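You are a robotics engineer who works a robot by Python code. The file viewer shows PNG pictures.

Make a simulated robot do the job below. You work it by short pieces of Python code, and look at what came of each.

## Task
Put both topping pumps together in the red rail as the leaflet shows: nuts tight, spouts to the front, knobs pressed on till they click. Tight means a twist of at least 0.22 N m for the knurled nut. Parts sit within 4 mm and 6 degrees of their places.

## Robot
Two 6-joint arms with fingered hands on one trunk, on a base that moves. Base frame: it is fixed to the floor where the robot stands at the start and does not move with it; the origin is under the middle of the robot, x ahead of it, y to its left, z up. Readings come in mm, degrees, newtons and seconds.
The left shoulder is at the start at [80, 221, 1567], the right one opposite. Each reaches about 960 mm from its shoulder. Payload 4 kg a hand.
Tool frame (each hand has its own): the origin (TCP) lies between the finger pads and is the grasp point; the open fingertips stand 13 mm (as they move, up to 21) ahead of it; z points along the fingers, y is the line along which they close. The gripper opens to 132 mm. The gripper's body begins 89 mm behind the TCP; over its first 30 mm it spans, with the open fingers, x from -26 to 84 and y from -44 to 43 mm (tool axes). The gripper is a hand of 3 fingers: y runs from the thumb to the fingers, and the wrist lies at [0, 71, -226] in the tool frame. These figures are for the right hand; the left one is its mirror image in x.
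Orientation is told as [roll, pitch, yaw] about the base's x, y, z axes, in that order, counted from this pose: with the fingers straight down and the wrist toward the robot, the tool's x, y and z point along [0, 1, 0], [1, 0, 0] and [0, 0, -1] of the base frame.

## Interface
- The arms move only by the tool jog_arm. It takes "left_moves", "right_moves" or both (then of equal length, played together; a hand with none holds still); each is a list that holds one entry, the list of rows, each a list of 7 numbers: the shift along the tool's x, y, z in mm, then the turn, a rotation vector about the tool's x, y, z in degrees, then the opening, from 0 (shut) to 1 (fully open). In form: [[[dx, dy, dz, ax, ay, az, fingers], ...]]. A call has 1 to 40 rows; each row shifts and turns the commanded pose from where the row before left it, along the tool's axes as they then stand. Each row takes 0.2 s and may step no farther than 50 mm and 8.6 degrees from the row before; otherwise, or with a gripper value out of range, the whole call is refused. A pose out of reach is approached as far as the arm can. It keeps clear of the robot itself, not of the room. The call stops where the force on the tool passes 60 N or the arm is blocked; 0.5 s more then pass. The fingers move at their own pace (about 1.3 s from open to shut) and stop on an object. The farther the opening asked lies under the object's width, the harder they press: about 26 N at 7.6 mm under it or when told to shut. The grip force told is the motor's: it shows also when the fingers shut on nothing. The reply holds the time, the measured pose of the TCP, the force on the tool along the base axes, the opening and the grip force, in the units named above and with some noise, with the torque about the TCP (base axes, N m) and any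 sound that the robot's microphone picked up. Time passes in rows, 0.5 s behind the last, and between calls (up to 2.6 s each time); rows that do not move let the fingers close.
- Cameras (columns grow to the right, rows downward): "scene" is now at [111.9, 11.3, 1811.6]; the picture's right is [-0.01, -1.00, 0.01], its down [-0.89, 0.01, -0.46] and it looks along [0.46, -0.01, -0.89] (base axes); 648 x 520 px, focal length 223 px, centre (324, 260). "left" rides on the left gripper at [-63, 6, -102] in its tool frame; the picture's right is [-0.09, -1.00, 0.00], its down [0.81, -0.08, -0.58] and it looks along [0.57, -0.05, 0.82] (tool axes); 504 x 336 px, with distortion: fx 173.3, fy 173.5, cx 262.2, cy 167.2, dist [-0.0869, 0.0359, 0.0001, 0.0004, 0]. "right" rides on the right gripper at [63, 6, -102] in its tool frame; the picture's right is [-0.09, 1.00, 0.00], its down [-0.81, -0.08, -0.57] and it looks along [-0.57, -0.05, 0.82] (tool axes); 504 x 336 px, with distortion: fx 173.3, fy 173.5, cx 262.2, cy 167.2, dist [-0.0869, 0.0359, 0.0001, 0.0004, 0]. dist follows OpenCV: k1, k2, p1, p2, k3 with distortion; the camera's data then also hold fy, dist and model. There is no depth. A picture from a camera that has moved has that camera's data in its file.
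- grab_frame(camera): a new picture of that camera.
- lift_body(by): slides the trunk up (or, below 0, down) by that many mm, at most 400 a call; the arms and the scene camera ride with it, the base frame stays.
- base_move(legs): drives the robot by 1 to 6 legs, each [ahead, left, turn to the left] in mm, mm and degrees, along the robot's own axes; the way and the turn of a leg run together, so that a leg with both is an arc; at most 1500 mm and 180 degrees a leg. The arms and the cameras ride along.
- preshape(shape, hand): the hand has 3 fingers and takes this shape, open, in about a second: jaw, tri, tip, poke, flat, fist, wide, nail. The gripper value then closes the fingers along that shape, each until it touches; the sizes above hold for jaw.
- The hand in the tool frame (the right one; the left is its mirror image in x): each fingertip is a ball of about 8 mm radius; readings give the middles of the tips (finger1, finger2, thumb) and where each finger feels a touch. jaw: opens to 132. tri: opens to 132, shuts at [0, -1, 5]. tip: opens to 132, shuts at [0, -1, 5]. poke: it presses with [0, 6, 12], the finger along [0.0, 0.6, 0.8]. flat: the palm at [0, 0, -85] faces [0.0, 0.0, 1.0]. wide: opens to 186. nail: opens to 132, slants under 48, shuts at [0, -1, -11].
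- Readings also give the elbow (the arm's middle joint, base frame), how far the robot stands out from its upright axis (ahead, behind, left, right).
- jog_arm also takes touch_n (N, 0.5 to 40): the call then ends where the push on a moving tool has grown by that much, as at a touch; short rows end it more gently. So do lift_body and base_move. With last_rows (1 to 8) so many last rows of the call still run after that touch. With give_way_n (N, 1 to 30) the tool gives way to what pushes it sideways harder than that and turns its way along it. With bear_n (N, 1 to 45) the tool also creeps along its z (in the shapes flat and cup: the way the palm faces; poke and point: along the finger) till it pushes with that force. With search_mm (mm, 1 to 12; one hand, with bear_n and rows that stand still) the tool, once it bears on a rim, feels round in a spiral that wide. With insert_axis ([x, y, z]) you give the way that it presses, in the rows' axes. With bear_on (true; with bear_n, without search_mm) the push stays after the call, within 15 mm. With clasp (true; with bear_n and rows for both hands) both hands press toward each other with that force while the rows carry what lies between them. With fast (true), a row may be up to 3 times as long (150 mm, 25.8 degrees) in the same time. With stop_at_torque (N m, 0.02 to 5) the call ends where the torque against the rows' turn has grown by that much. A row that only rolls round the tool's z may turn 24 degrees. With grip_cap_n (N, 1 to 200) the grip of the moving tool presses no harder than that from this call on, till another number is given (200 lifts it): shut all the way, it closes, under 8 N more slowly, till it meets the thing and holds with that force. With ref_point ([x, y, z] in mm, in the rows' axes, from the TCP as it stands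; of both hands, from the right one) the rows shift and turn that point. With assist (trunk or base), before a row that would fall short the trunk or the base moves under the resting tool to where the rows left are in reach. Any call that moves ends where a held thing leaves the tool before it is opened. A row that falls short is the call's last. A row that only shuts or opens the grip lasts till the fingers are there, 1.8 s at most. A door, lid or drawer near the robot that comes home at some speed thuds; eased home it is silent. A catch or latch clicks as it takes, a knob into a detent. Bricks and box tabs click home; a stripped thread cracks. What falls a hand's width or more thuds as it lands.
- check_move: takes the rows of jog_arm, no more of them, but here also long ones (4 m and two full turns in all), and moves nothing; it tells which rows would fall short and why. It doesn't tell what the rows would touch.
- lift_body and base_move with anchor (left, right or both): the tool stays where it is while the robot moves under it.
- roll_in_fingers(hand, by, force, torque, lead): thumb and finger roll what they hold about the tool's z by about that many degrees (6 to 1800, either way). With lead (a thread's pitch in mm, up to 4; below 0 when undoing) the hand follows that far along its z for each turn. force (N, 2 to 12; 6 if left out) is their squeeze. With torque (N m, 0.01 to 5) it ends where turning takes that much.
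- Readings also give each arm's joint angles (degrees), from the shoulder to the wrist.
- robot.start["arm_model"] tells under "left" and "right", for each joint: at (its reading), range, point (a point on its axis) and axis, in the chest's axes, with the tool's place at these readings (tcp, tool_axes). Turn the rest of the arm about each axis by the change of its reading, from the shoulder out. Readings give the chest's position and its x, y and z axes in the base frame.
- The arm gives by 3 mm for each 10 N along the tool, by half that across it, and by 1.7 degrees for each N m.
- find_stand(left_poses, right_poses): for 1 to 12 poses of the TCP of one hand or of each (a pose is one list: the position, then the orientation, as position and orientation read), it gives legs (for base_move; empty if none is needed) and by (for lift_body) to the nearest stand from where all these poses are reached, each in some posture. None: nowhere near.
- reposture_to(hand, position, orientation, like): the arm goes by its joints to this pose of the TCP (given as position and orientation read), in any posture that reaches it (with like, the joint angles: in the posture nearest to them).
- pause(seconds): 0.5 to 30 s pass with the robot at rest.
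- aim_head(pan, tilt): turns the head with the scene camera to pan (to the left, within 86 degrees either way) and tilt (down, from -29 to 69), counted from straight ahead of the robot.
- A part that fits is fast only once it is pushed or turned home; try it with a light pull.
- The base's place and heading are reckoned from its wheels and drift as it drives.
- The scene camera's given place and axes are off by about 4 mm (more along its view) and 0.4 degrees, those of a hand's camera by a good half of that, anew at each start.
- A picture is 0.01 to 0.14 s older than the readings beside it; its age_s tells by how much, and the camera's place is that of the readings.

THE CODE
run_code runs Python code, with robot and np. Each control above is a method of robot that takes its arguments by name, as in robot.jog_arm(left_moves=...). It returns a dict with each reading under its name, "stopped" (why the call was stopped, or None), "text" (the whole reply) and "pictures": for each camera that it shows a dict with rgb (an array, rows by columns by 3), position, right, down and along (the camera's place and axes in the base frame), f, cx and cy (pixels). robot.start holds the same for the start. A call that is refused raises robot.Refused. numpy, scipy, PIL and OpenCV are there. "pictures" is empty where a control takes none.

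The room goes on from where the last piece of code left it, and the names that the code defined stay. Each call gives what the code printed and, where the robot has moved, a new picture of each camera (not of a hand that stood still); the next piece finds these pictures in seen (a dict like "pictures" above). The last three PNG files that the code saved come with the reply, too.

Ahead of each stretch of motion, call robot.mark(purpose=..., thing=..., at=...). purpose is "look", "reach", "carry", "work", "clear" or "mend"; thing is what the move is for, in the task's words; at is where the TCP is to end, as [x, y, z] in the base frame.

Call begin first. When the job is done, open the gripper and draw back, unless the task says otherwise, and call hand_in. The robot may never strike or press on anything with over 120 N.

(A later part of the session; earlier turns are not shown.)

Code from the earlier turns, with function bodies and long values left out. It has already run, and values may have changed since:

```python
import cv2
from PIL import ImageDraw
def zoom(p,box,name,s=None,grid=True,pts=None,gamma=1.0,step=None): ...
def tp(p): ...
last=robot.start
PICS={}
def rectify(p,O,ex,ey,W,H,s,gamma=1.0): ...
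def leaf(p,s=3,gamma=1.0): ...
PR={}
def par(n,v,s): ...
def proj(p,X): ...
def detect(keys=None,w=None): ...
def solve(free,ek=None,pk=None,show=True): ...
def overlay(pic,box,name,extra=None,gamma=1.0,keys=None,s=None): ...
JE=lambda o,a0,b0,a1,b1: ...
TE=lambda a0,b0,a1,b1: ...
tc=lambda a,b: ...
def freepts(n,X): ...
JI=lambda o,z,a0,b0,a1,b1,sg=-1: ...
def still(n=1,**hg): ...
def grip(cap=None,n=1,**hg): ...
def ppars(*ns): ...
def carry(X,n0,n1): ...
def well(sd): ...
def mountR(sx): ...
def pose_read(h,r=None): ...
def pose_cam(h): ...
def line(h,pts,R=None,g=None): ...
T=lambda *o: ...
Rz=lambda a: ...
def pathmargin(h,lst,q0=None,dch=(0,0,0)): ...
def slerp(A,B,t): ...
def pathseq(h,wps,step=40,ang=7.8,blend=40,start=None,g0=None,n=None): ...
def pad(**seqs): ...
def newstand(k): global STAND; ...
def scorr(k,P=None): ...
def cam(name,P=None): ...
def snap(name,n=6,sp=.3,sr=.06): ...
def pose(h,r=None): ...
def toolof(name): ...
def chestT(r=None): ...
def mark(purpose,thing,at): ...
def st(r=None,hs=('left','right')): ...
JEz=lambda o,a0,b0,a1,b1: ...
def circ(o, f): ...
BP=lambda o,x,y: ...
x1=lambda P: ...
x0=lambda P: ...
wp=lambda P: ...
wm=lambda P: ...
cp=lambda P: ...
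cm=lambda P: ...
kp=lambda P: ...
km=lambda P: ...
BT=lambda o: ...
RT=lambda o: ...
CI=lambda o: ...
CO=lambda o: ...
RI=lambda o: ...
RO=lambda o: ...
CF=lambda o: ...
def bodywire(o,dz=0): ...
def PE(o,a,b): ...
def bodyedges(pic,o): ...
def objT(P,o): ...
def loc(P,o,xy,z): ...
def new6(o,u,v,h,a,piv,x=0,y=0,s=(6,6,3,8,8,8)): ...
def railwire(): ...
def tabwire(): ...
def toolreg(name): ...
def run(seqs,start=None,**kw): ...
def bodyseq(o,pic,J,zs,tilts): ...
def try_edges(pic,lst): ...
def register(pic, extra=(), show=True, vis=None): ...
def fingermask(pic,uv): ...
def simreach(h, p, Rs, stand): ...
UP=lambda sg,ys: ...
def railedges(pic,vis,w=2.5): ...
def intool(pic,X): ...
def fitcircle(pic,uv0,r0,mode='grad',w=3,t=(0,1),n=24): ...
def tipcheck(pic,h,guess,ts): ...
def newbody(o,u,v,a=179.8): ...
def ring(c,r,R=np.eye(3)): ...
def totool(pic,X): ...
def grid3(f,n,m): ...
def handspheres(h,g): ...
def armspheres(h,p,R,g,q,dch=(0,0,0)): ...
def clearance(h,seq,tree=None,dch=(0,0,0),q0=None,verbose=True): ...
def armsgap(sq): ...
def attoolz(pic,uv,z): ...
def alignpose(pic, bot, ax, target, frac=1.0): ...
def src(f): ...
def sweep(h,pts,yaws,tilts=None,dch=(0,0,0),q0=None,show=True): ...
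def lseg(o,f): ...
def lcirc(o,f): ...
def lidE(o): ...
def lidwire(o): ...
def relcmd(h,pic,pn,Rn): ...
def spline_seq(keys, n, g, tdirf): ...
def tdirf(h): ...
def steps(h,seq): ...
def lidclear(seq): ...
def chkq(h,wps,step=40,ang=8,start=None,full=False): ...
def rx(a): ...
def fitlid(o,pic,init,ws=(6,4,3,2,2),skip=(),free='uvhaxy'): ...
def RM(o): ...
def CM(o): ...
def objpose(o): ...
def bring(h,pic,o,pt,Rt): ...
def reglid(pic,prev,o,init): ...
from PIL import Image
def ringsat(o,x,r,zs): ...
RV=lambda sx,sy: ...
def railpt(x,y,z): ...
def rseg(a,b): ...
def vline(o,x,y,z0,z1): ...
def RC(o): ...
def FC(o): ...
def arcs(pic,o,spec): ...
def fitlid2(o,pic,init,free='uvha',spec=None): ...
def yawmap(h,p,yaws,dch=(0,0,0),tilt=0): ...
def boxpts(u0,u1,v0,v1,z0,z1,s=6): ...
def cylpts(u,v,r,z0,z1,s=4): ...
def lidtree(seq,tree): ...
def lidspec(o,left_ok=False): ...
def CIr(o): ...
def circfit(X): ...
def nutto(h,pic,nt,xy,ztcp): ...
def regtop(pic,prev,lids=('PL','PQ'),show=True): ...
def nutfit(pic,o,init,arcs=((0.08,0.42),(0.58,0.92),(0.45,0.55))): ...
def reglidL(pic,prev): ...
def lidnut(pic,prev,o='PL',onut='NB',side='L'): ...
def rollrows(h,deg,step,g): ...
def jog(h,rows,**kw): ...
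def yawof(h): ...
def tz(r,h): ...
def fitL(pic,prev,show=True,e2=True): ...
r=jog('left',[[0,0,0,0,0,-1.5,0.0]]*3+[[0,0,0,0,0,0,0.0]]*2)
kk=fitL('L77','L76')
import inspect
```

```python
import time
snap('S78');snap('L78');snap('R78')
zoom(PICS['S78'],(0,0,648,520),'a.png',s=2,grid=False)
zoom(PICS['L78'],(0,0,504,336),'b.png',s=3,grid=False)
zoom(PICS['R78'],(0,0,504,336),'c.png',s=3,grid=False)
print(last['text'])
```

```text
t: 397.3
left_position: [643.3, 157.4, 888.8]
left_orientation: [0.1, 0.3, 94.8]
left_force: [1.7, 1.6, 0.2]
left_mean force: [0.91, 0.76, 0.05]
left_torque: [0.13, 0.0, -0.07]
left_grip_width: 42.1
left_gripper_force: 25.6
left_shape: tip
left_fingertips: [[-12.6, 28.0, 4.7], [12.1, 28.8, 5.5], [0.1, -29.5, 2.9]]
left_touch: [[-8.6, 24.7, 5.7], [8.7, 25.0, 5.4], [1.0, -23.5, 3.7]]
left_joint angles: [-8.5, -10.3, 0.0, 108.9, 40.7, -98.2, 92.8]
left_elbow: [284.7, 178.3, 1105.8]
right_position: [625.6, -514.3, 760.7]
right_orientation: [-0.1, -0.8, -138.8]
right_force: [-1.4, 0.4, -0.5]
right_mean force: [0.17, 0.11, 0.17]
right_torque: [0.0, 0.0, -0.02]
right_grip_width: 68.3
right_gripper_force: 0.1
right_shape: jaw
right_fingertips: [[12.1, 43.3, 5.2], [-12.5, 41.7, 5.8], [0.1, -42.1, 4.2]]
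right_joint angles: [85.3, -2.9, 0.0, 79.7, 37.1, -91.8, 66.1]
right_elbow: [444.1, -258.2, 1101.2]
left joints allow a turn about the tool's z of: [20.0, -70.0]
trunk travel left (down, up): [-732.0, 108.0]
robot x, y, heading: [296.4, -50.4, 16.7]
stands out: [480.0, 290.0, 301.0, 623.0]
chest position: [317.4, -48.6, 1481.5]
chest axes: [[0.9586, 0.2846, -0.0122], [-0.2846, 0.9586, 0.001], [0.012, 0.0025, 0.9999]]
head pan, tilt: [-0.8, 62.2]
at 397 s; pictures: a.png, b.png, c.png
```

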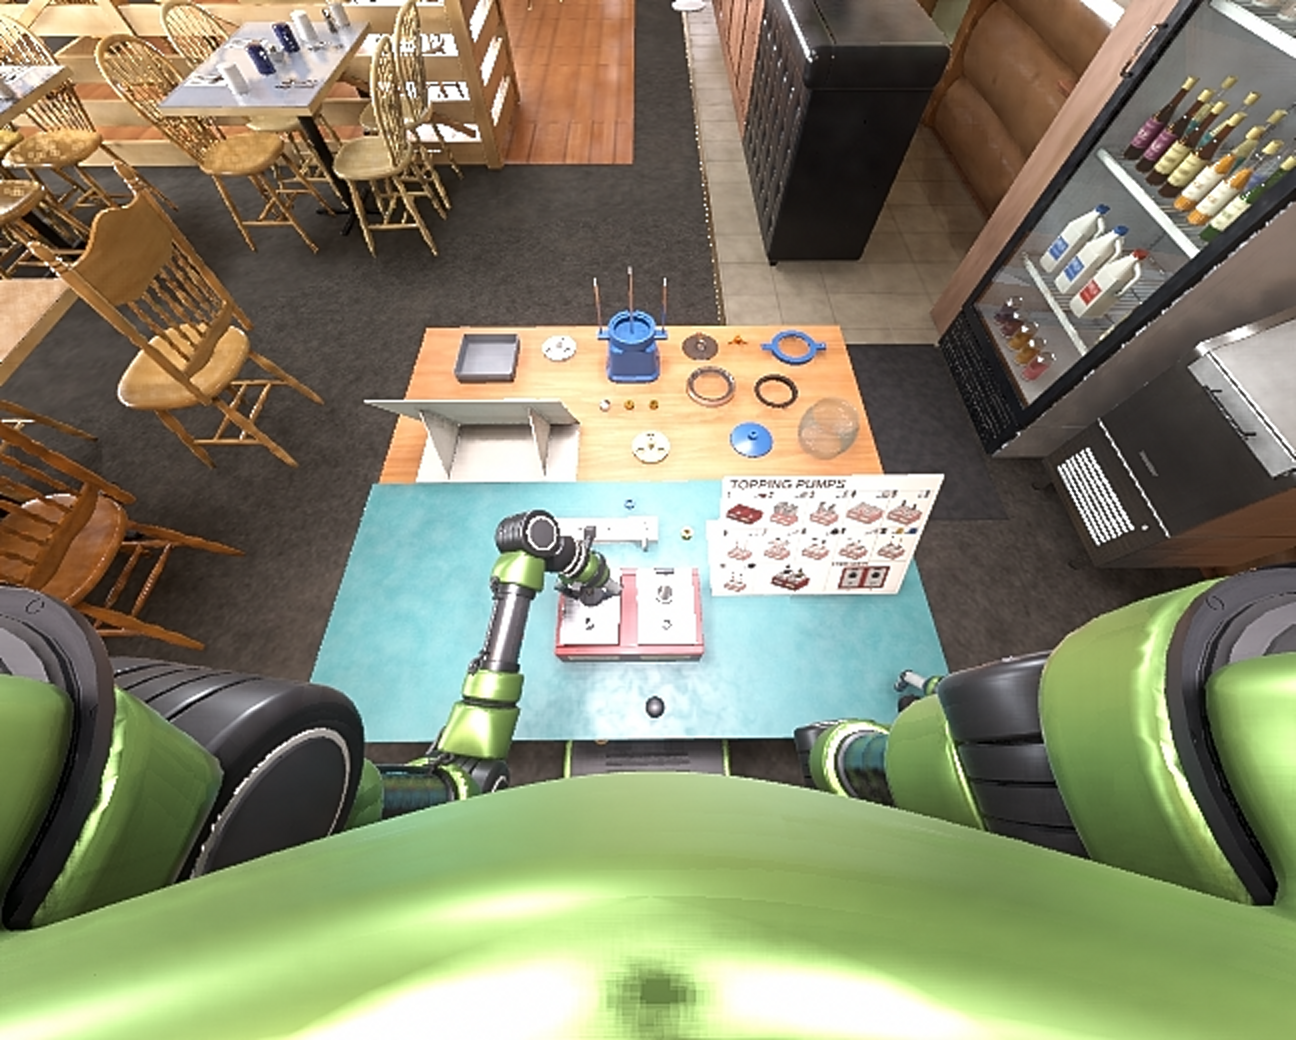

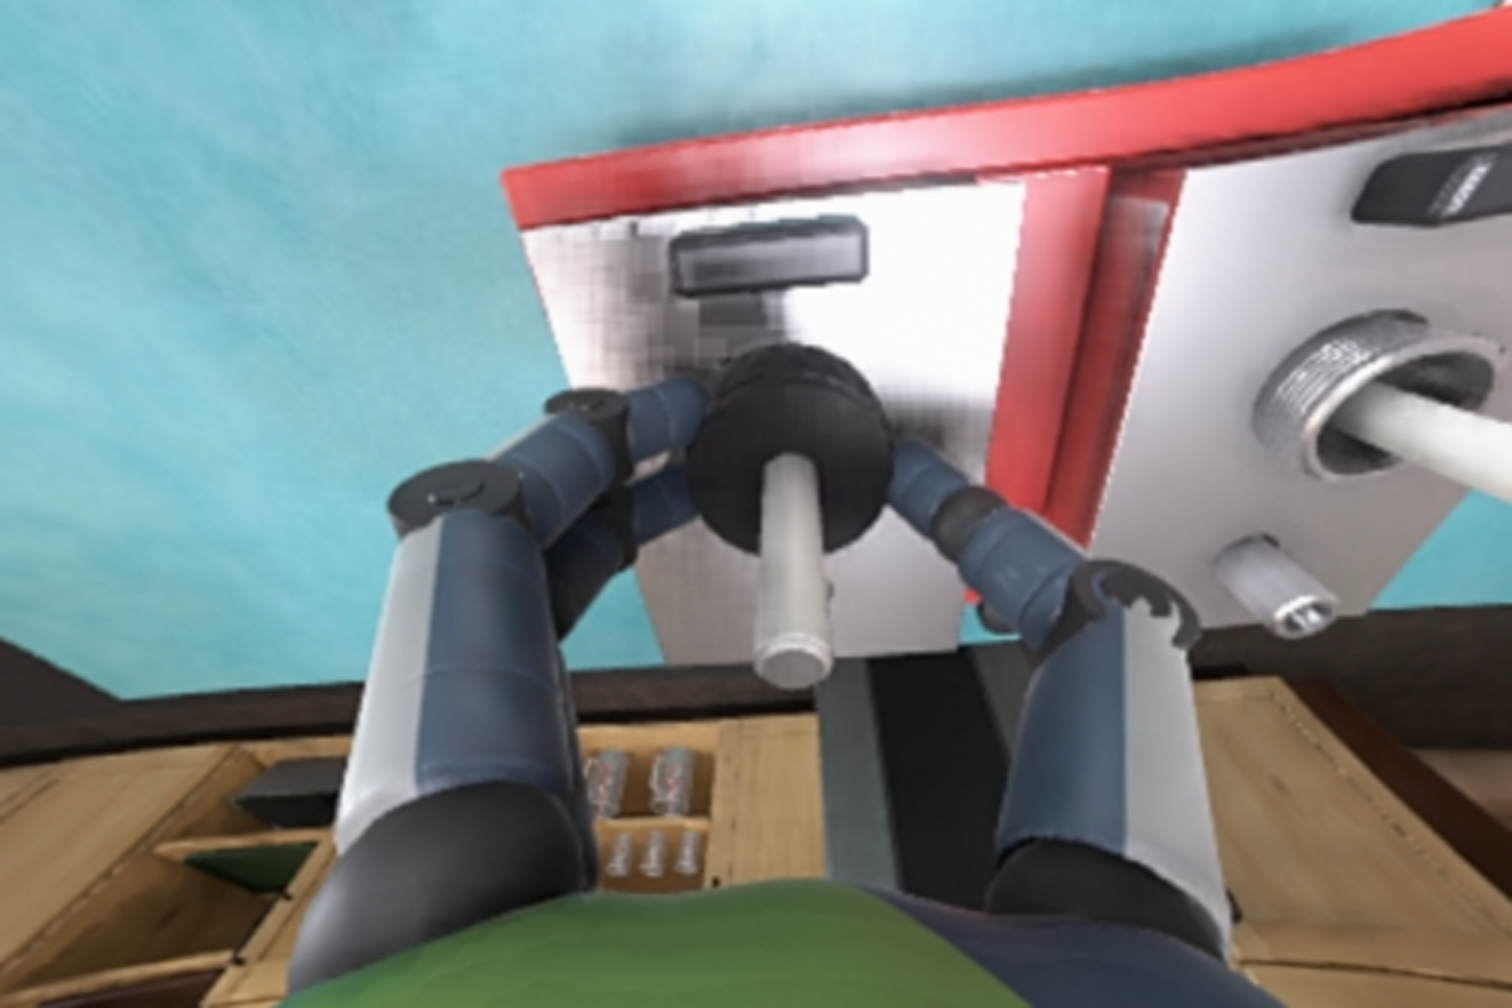

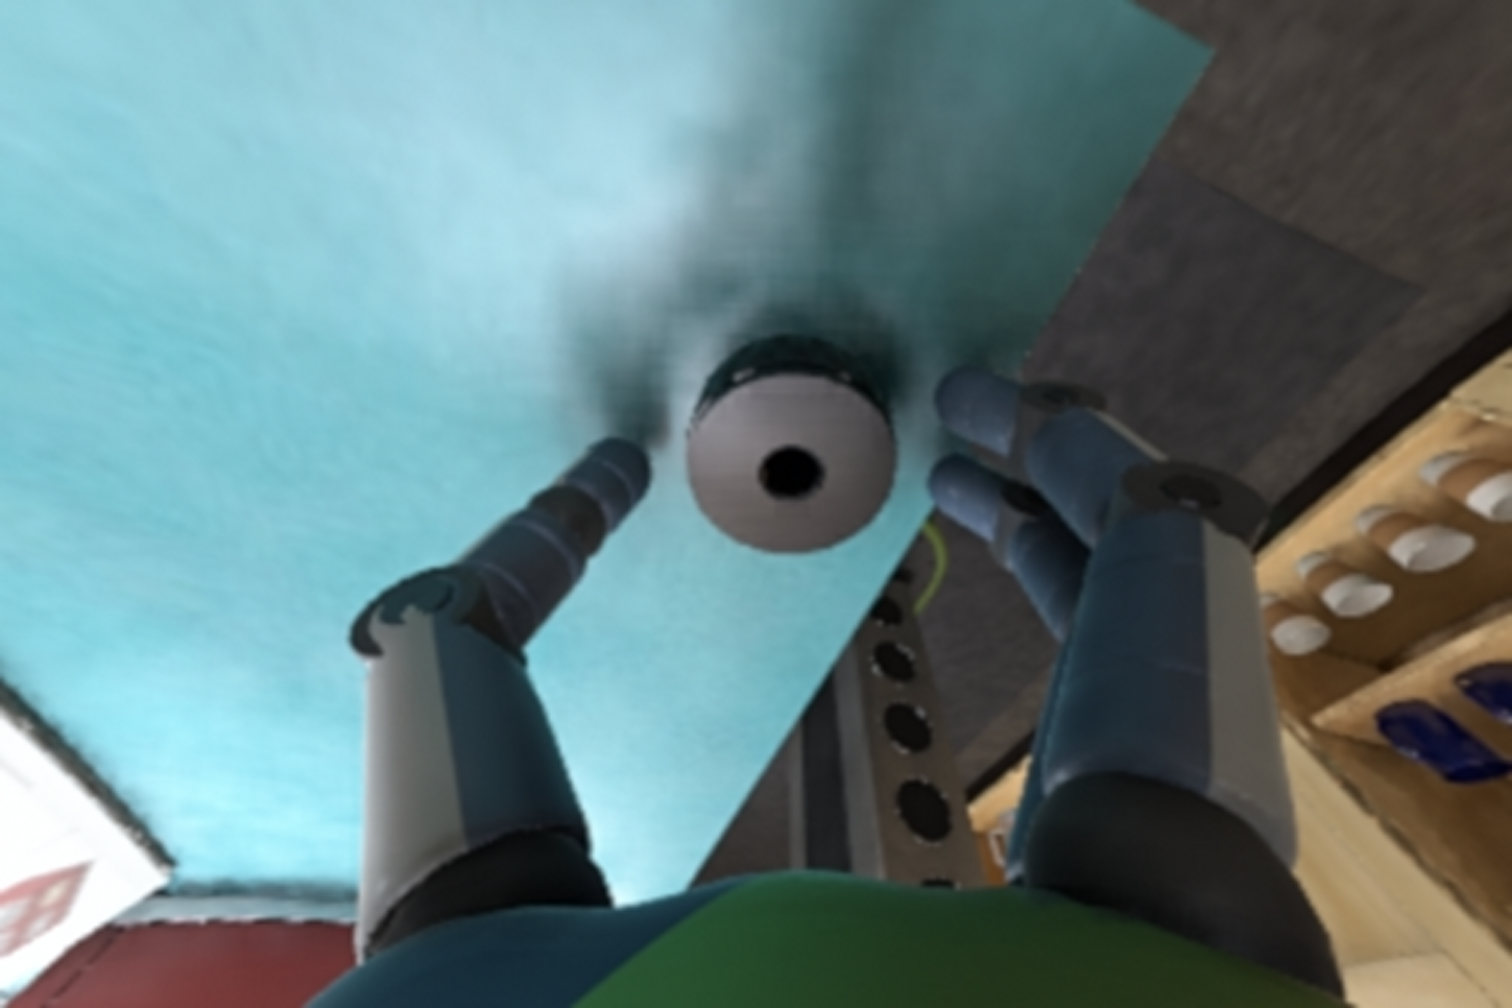

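```python
p,R=pose('left')
mark('work','left knurled nut',p+[0,-1.5,0])
Rn=Rz(1.5)@R
seq=[(p+np.array([0,-0.75,0]),Rz(0.75)@R,0.0),(p+np.array([0,-1.5,0]),Rn,0.0)]
run({'left':seq})
mark('reach','second knurled nut',pose('right')[0])
grip(cap=12,right=0.0)
snap('L79');snap('R79')
ks=fitL('L79','L77')
overlay('L79',(120,20,504,260),'a.png',keys=ks)
zoom(PICS['R79'],(180,80,350,230),'b.png')
```

```text
left p [660.2 -33.3 889. ] rpy [ 0.4 -0.  79.7] F [-0.7  1.4 -0.2] T [ 0.05 -0.01 -0.02] w 41.9 gf 26.1 q [-9, -10, 0, 109, 40, -97, 94] touch [[-10.2, 24.0, 4.8], [8.5, 25.1, 5.4], [0.0, -22.8, 3.8]]
t 398.1 stopped None chest z 1481.6
right p [ 453.  -670.1  760.1] rpy [  -0.1   -0.9 -155.2] F [ 0.1  0.1 -0.1] T [-0.01 -0.01 -0.01] w 41.9 gf 11.9 q [85, -3, 0, 80, 37, -92, 66] touch [[9.2, 22.7, 4.7], [-10.1, 23.6, 5.8], [-1.0, -23.7, 4.2]]
t 399.8 stopped None chest z 1481.5
right tips [[11.8, 28.2, 4.9], [-12.3, 29.2, 6.8], [-0.2, -29.5, 4.1]]
PLu=661.35±0.15  PLv=-30.23±0.19  PLa=179.61±0.12
rms px {'L79_1x': 0.64, 'L79_9x': 0.56}
{'L79_t0': 1.0, 'L79_t1': 2.16, 'L79_t2': 1.36, 'L79_r0': -0.04, 'L79_r1': -0.11, 'L79_r2': 0.1}
at 400 s; pictures: scene, right, a.png, b.png
```

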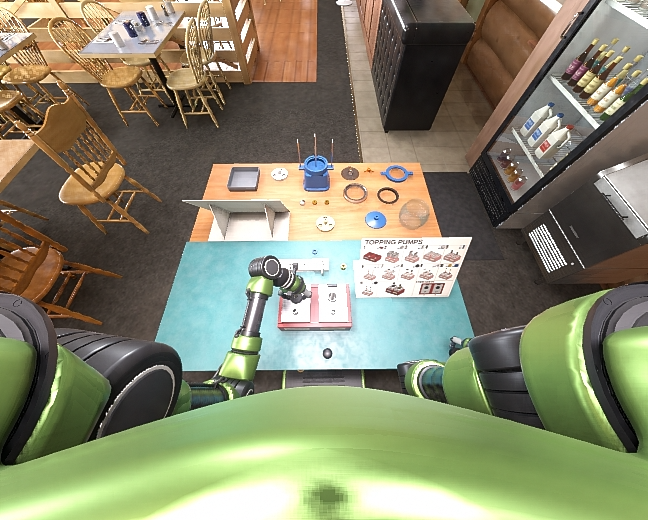

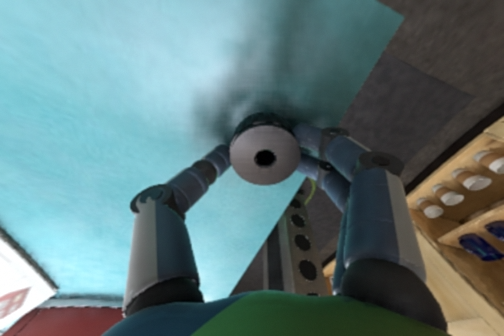

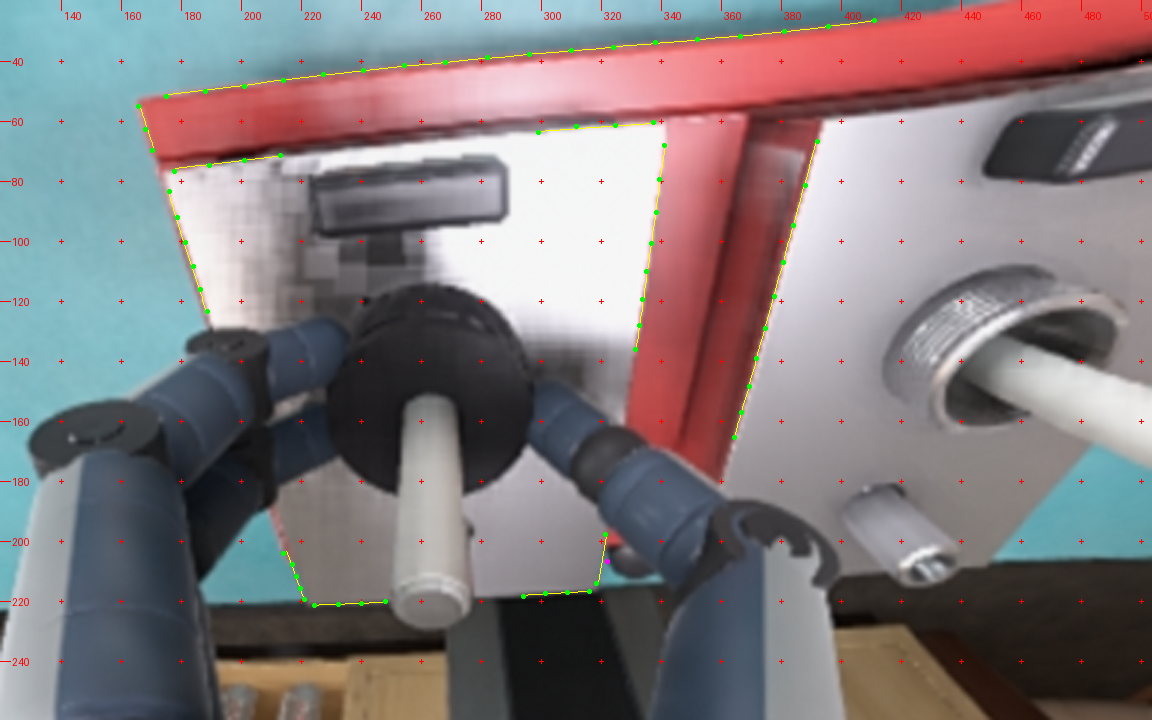

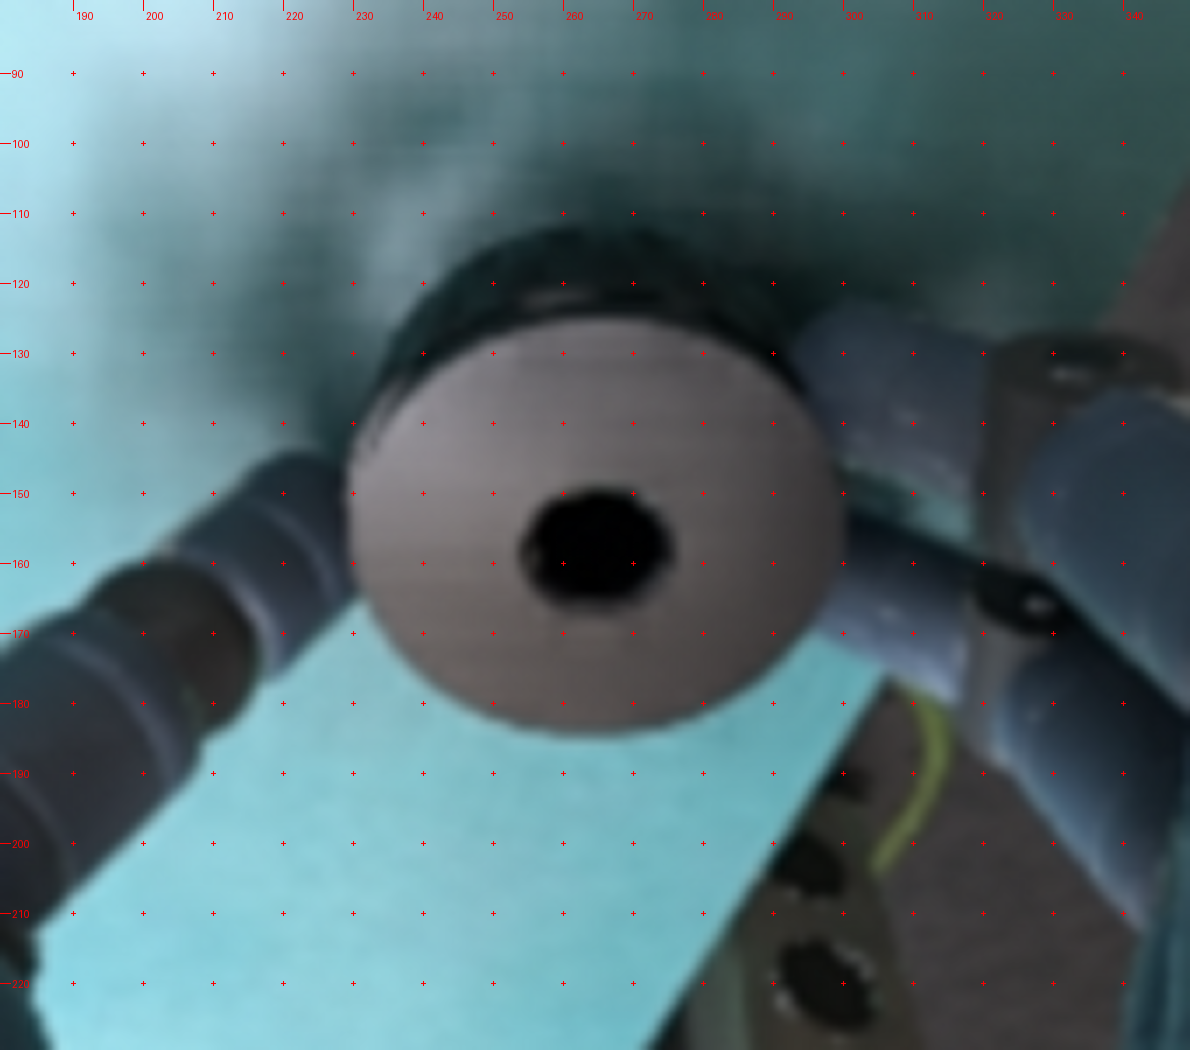

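```python
def best_views(X,top=10,maxang=60):
    out=[]
    for n in PICS:
        try: c=cam(n)
        except Exception as e: continue
        d=np.array(X)-c['position'];z=d@c['along']
        if z<10: continue
        ang=np.degrees(np.arccos(z/np.linalg.norm(d)))
        if ang>maxang: continue
        uv=proj(c,X)[0];H,W=c['rgb'].shape[:2]
        if 10<uv[0]<W-10 and 10<uv[1]<H-10: out.append((round(float(c['f']/z*np.cos(np.radians(ang))**0.5),2),n,uv.round().astype(int).tolist(),c['position'].round().tolist()))
    return sorted(out,reverse=True)[:top]
for X in [(858,100,800),(858,-135,800)]:
    for o in best_views(X,14): print(o)
    print()
def montage(X,names,half,file,cols=4,sz=340,gamma=1.0):
    ims=[]
    for n in names:
        c=cam(n);uv=proj(c,X)[0];z=(np.array(X)-c['position'])@c['along'];r=half*c['f']/z
        M=np.array([[sz/(2*r),0,sz/2-uv[0]*sz/(2*r)],[0,sz/(2*r),sz/2-uv[1]*sz/(2*r)]])
        a=cv2.warpAffine(c['rgb'].astype(np.float32),M,(sz,sz),flags=cv2.INTER_CUBIC)
        a=(np.clip(a/255,0,1)**gamma*255).astype(np.uint8);im=Image.fromarray(a);ImageDraw.Draw(im).text((3,3),n,fill=(255,0,0));ims.append(np.array(im))
    while len(ims)%cols: ims.append(np.zeros_like(ims[0]))
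    Image.fromarray(np.vstack([np.hstack(ims[i:i+cols]) for i in range(0,len(ims),cols)])).save(file)
montage((845,100,795),[o[1] for o in best_views((858,100,800),12)],70,'a.png')
montage((845,-135,795),[o[1] for o in best_views((858,-135,800),12)],70,'b.png')
```

```text
(1.73, 'L26', [400, 120], [801.0, 47.0, 886.0])
(1.73, 'L25', [400, 121], [801.0, 47.0, 886.0])
(1.31, 'L24', [364, 105], [799.0, 48.0, 924.0])
(1.27, 'L50', [41, 251], [746.0, 224.0, 864.0])
(1.24, 'L48', [48, 245], [745.0, 230.0, 860.0])
(1.24, 'L47', [48, 245], [745.0, 230.0, 860.0])
(1.23, 'L46', [53, 240], [745.0, 229.0, 862.0])
(1.22, 'L52', [34, 243], [745.0, 238.0, 857.0])
(1.22, 'L51', [33, 243], [745.0, 238.0, 857.0])
(1.14, 'L49', [76, 221], [745.0, 230.0, 878.0])
(1.13, 'L53', [62, 221], [745.0, 239.0, 873.0])
(0.94, 'L38', [430, 142], [730.0, -12.0, 941.0])
(0.94, 'L37', [429, 142], [730.0, -12.0, 941.0])
(0.93, 'L23', [294, 104], [767.0, 145.0, 966.0])

(1.24, 'L30', [162, 213], [797.0, -23.0, 885.0])
(1.06, 'L29', [177, 180], [802.0, -24.0, 919.0])
(1.0, 'L26', [101, 230], [801.0, 47.0, 886.0])
(1.0, 'L25', [101, 230], [801.0, 47.0, 886.0])
(0.9, 'R43', [484, 127], [897.0, -337.0, 943.0])
(0.9, 'R42', [484, 127], [897.0, -337.0, 943.0])
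(0.86, 'L24', [130, 201], [799.0, 48.0, 924.0])
(0.79, 'R41', [441, 115], [895.0, -332.0, 978.0])
(0.79, 'L38', [217, 214], [730.0, -12.0, 941.0])
(0.79, 'L37', [217, 214], [730.0, -12.0, 941.0])
(0.71, 'L36', [225, 194], [728.0, -15.0, 976.0])
(0.68, 'L32', [413, 139], [639.0, -115.0, 1003.0])
(0.65, 'L31', [405, 136], [639.0, -114.0, 1017.0])
(0.6, 'R40', [155, 182], [639.0, -235.0, 1003.0])
at 400 s; pictures: a.png, b.png
```

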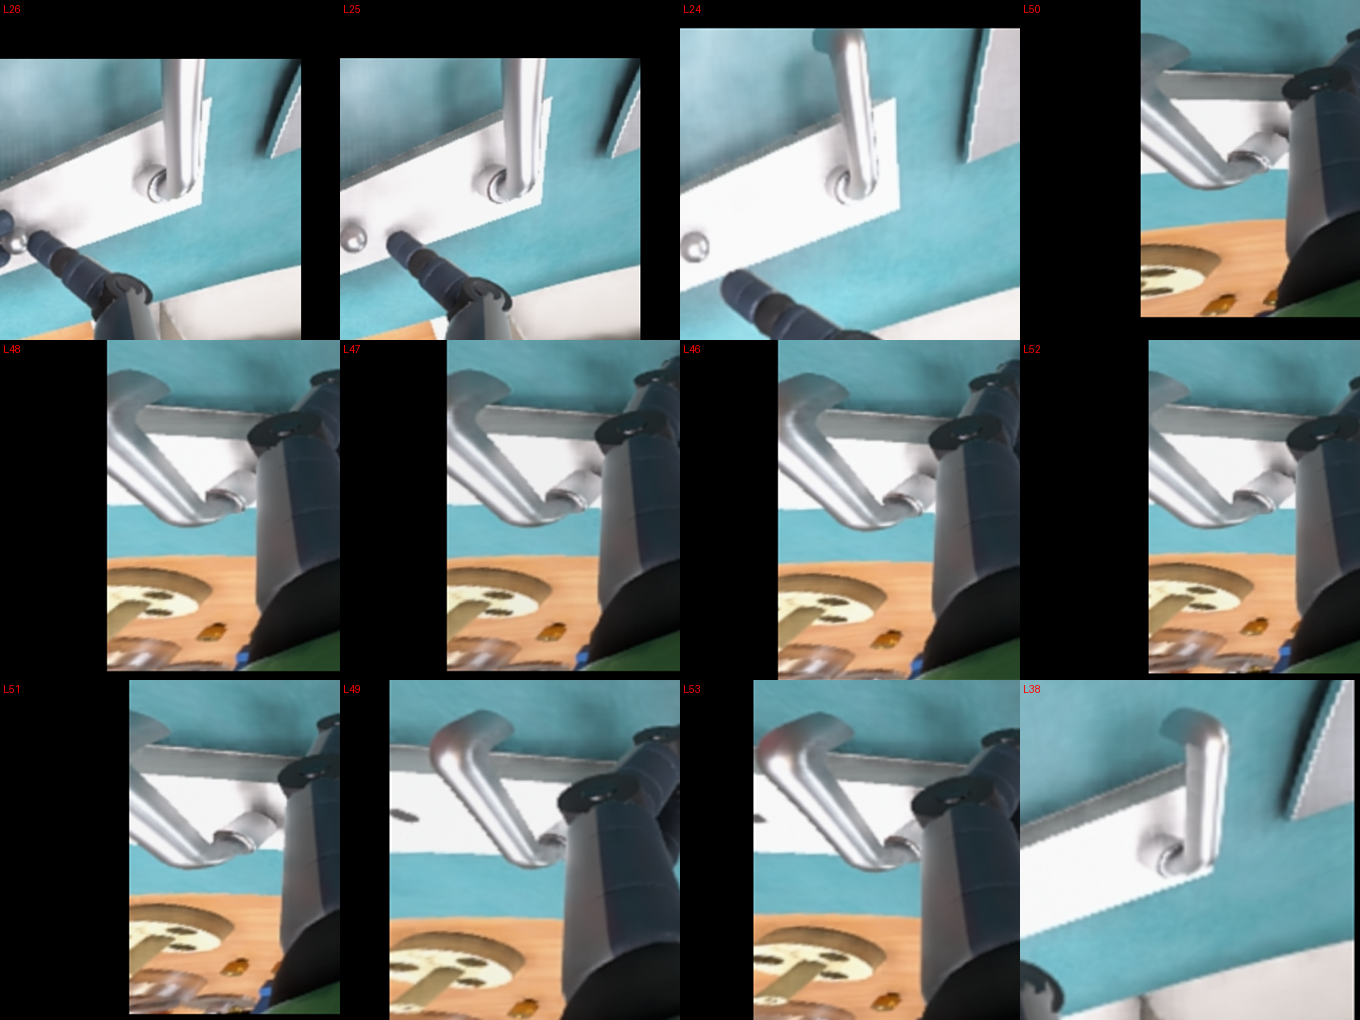

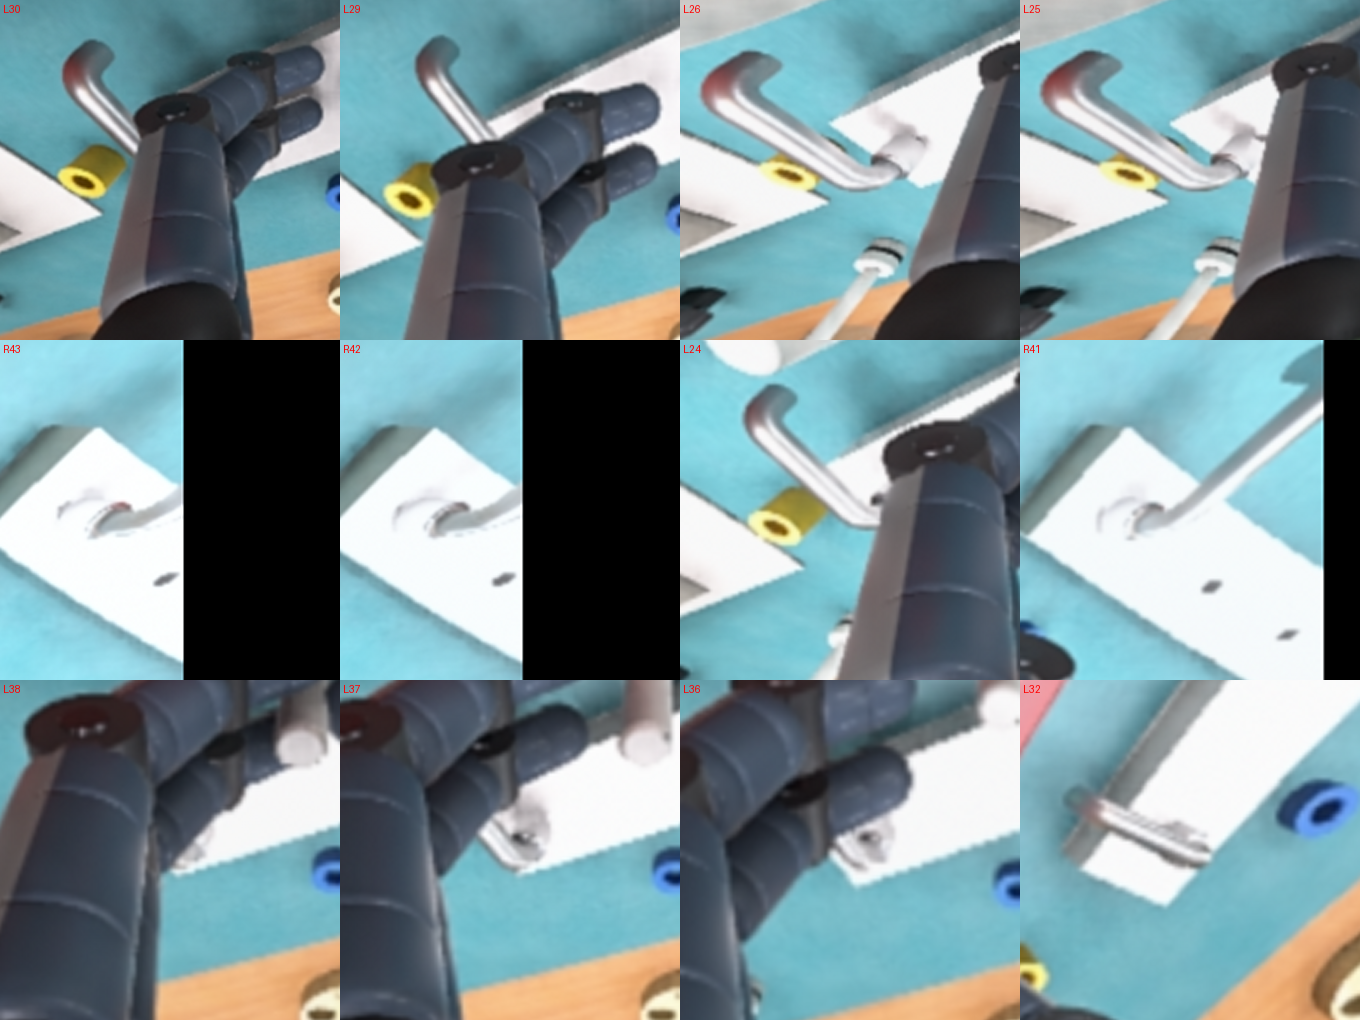

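```python
zoom(PICS['L49'],(10,150,130,260),'a.png')
zoom(PICS['L26'],(20,160,140,270),'b.png')
zoom(PICS['L38'],(380,70,490,180),'c.png')
```

```text
at 400 s; pictures: a.png, b.png, c.png
```

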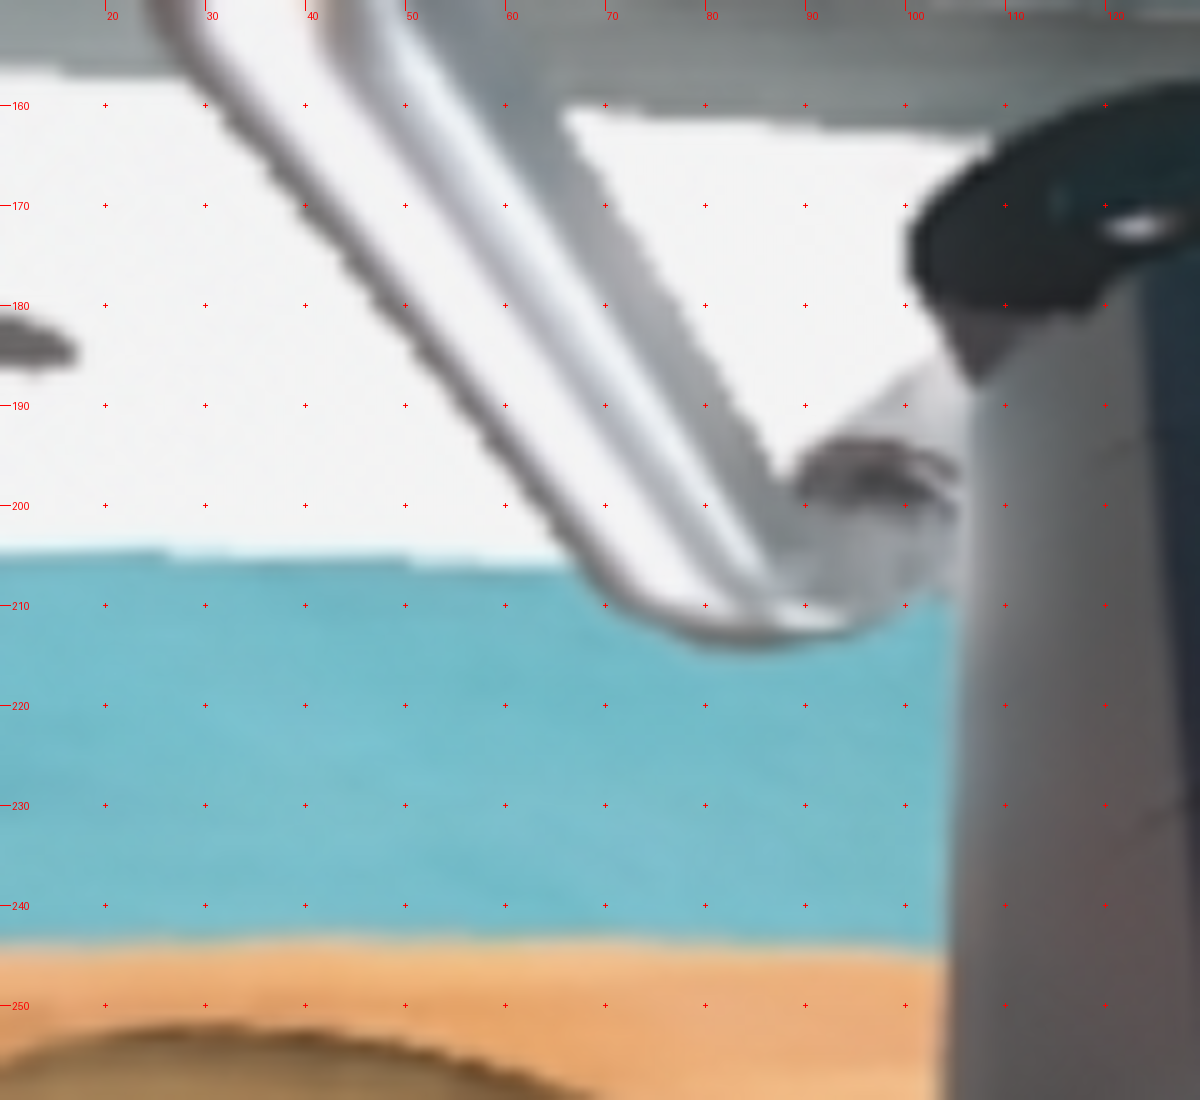

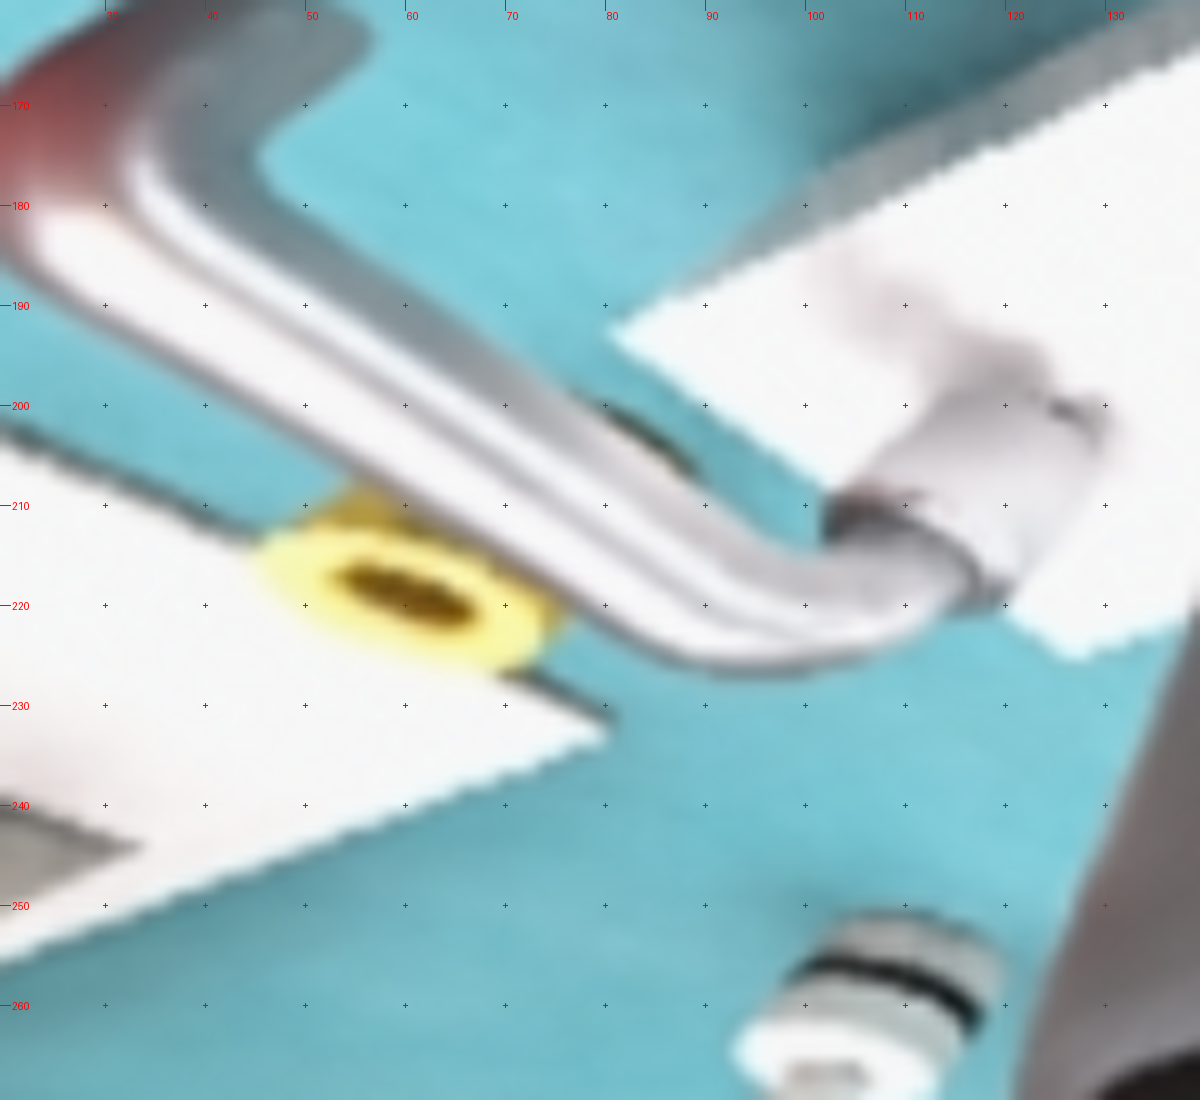

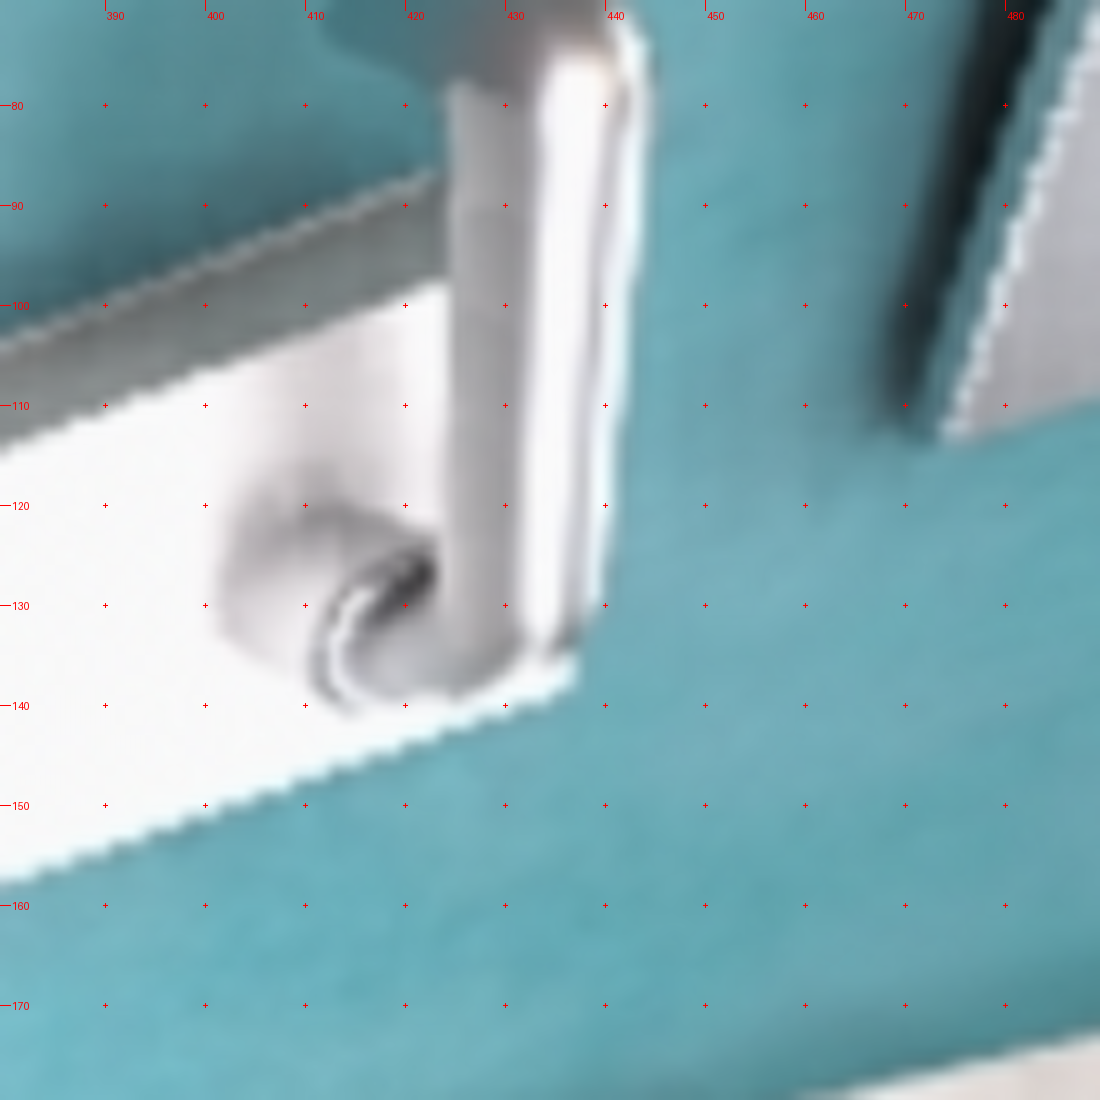

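```python
import glob,os
print(sorted(glob.glob('*.png'),key=os.path.getmtime)[-60:])
for X in [(760,-640,850),(720,-340,780),(720,-470,780)]:
    for o in best_views(X,8): print(o)
    print()
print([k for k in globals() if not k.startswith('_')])
```

```text
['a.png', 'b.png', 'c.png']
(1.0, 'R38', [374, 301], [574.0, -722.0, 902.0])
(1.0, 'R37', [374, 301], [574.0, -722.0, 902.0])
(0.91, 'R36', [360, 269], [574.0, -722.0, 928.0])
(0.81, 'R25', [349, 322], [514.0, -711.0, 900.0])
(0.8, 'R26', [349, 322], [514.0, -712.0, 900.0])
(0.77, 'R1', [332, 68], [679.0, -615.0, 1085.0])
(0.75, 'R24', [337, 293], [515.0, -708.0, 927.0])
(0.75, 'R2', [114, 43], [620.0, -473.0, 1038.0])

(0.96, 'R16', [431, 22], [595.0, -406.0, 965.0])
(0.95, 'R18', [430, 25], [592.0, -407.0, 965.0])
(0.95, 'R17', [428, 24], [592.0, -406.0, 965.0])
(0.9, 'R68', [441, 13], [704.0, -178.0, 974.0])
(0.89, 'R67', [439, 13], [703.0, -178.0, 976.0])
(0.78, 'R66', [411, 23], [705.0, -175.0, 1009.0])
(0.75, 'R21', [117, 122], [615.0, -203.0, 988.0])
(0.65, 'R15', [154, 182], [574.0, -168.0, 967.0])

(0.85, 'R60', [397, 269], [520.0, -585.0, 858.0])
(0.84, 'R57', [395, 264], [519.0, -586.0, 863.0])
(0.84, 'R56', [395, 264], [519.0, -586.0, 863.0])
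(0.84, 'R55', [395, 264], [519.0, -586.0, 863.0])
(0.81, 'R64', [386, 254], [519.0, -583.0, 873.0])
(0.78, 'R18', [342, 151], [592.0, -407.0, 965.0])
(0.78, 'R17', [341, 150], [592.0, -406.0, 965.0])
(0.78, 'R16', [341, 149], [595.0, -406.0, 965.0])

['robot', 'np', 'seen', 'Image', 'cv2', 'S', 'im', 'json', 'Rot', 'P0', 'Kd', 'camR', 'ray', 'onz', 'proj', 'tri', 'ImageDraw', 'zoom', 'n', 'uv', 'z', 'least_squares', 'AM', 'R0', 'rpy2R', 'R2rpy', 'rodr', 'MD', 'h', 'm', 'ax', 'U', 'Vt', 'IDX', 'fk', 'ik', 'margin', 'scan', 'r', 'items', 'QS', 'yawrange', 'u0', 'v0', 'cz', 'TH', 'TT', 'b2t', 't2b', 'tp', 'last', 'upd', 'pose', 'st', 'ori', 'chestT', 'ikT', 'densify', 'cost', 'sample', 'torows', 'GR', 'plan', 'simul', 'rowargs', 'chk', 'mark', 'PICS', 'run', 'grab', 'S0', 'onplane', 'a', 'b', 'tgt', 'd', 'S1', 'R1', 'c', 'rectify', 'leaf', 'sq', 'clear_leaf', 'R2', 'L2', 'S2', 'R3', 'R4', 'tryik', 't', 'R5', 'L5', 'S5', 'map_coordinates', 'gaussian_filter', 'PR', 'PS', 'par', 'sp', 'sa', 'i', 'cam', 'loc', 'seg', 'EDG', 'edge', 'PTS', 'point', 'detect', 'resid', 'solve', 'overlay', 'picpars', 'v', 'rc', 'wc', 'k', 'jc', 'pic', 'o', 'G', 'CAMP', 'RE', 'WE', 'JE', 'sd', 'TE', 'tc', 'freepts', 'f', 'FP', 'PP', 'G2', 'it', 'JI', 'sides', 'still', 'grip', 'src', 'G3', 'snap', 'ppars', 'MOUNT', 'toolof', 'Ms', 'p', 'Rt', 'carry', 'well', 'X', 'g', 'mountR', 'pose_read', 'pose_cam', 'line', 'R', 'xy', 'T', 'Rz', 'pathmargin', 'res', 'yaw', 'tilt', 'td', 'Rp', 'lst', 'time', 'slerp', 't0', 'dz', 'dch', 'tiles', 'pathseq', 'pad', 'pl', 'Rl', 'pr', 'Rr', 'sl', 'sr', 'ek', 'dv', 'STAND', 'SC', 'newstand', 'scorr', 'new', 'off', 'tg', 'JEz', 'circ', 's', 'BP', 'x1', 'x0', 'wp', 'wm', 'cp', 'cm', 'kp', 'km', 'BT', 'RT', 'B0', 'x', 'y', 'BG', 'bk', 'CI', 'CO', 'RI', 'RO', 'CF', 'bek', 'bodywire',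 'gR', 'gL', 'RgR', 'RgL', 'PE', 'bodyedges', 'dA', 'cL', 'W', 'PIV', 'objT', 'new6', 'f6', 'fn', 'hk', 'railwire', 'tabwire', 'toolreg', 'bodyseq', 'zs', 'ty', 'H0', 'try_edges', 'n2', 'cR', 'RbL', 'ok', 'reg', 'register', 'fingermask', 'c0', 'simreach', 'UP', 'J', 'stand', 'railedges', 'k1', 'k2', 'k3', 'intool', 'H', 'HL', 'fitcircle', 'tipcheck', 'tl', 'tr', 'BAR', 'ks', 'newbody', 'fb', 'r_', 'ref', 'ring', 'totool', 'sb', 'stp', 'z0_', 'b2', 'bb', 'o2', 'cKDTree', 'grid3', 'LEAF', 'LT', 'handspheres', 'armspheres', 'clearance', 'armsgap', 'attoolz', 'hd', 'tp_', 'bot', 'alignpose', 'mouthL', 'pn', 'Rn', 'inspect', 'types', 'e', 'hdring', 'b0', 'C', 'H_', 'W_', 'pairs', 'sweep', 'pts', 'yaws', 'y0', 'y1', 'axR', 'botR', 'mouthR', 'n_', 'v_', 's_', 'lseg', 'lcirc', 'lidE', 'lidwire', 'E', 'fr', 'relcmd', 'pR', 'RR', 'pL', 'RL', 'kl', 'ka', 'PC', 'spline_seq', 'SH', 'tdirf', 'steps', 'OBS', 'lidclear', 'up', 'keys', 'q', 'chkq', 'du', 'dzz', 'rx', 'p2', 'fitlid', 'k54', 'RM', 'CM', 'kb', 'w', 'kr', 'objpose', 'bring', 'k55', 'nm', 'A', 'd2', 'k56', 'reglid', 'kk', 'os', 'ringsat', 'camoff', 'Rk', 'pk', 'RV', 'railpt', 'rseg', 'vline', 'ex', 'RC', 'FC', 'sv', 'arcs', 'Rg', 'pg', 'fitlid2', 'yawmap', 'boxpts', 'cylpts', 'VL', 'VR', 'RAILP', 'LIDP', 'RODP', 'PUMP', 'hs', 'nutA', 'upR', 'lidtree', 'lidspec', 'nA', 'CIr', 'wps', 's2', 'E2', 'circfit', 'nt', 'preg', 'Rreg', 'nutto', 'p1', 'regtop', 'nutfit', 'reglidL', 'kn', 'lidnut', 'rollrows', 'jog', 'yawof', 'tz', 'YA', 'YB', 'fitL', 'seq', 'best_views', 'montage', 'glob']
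at 400 s; pictures: none, as the robot has not moved
```

```python
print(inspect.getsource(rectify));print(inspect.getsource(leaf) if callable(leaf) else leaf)
zoom(PICS['R1'],(200,0,504,200),'a.png',grid=False)
zoom(PICS['R2'],(0,0,300,200),'b.png',grid=False)
zoom(PICS['R18'],(260,0,504,280),'c.png',grid=False)
```

```text
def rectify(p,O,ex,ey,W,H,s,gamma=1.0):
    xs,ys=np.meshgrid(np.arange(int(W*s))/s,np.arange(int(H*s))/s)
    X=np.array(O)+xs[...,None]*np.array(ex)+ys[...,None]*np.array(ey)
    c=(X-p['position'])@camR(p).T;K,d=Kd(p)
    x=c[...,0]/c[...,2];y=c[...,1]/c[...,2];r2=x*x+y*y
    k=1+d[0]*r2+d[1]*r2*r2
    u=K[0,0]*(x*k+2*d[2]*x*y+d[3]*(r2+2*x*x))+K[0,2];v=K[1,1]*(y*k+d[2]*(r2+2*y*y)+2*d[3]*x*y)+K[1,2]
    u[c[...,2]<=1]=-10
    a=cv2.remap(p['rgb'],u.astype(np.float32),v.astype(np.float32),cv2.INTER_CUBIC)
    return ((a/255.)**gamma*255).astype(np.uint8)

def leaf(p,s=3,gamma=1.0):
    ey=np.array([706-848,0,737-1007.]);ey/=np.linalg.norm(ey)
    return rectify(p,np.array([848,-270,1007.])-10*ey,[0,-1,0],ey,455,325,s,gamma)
at 400 s; pictures: a.png, b.png, c.png
```

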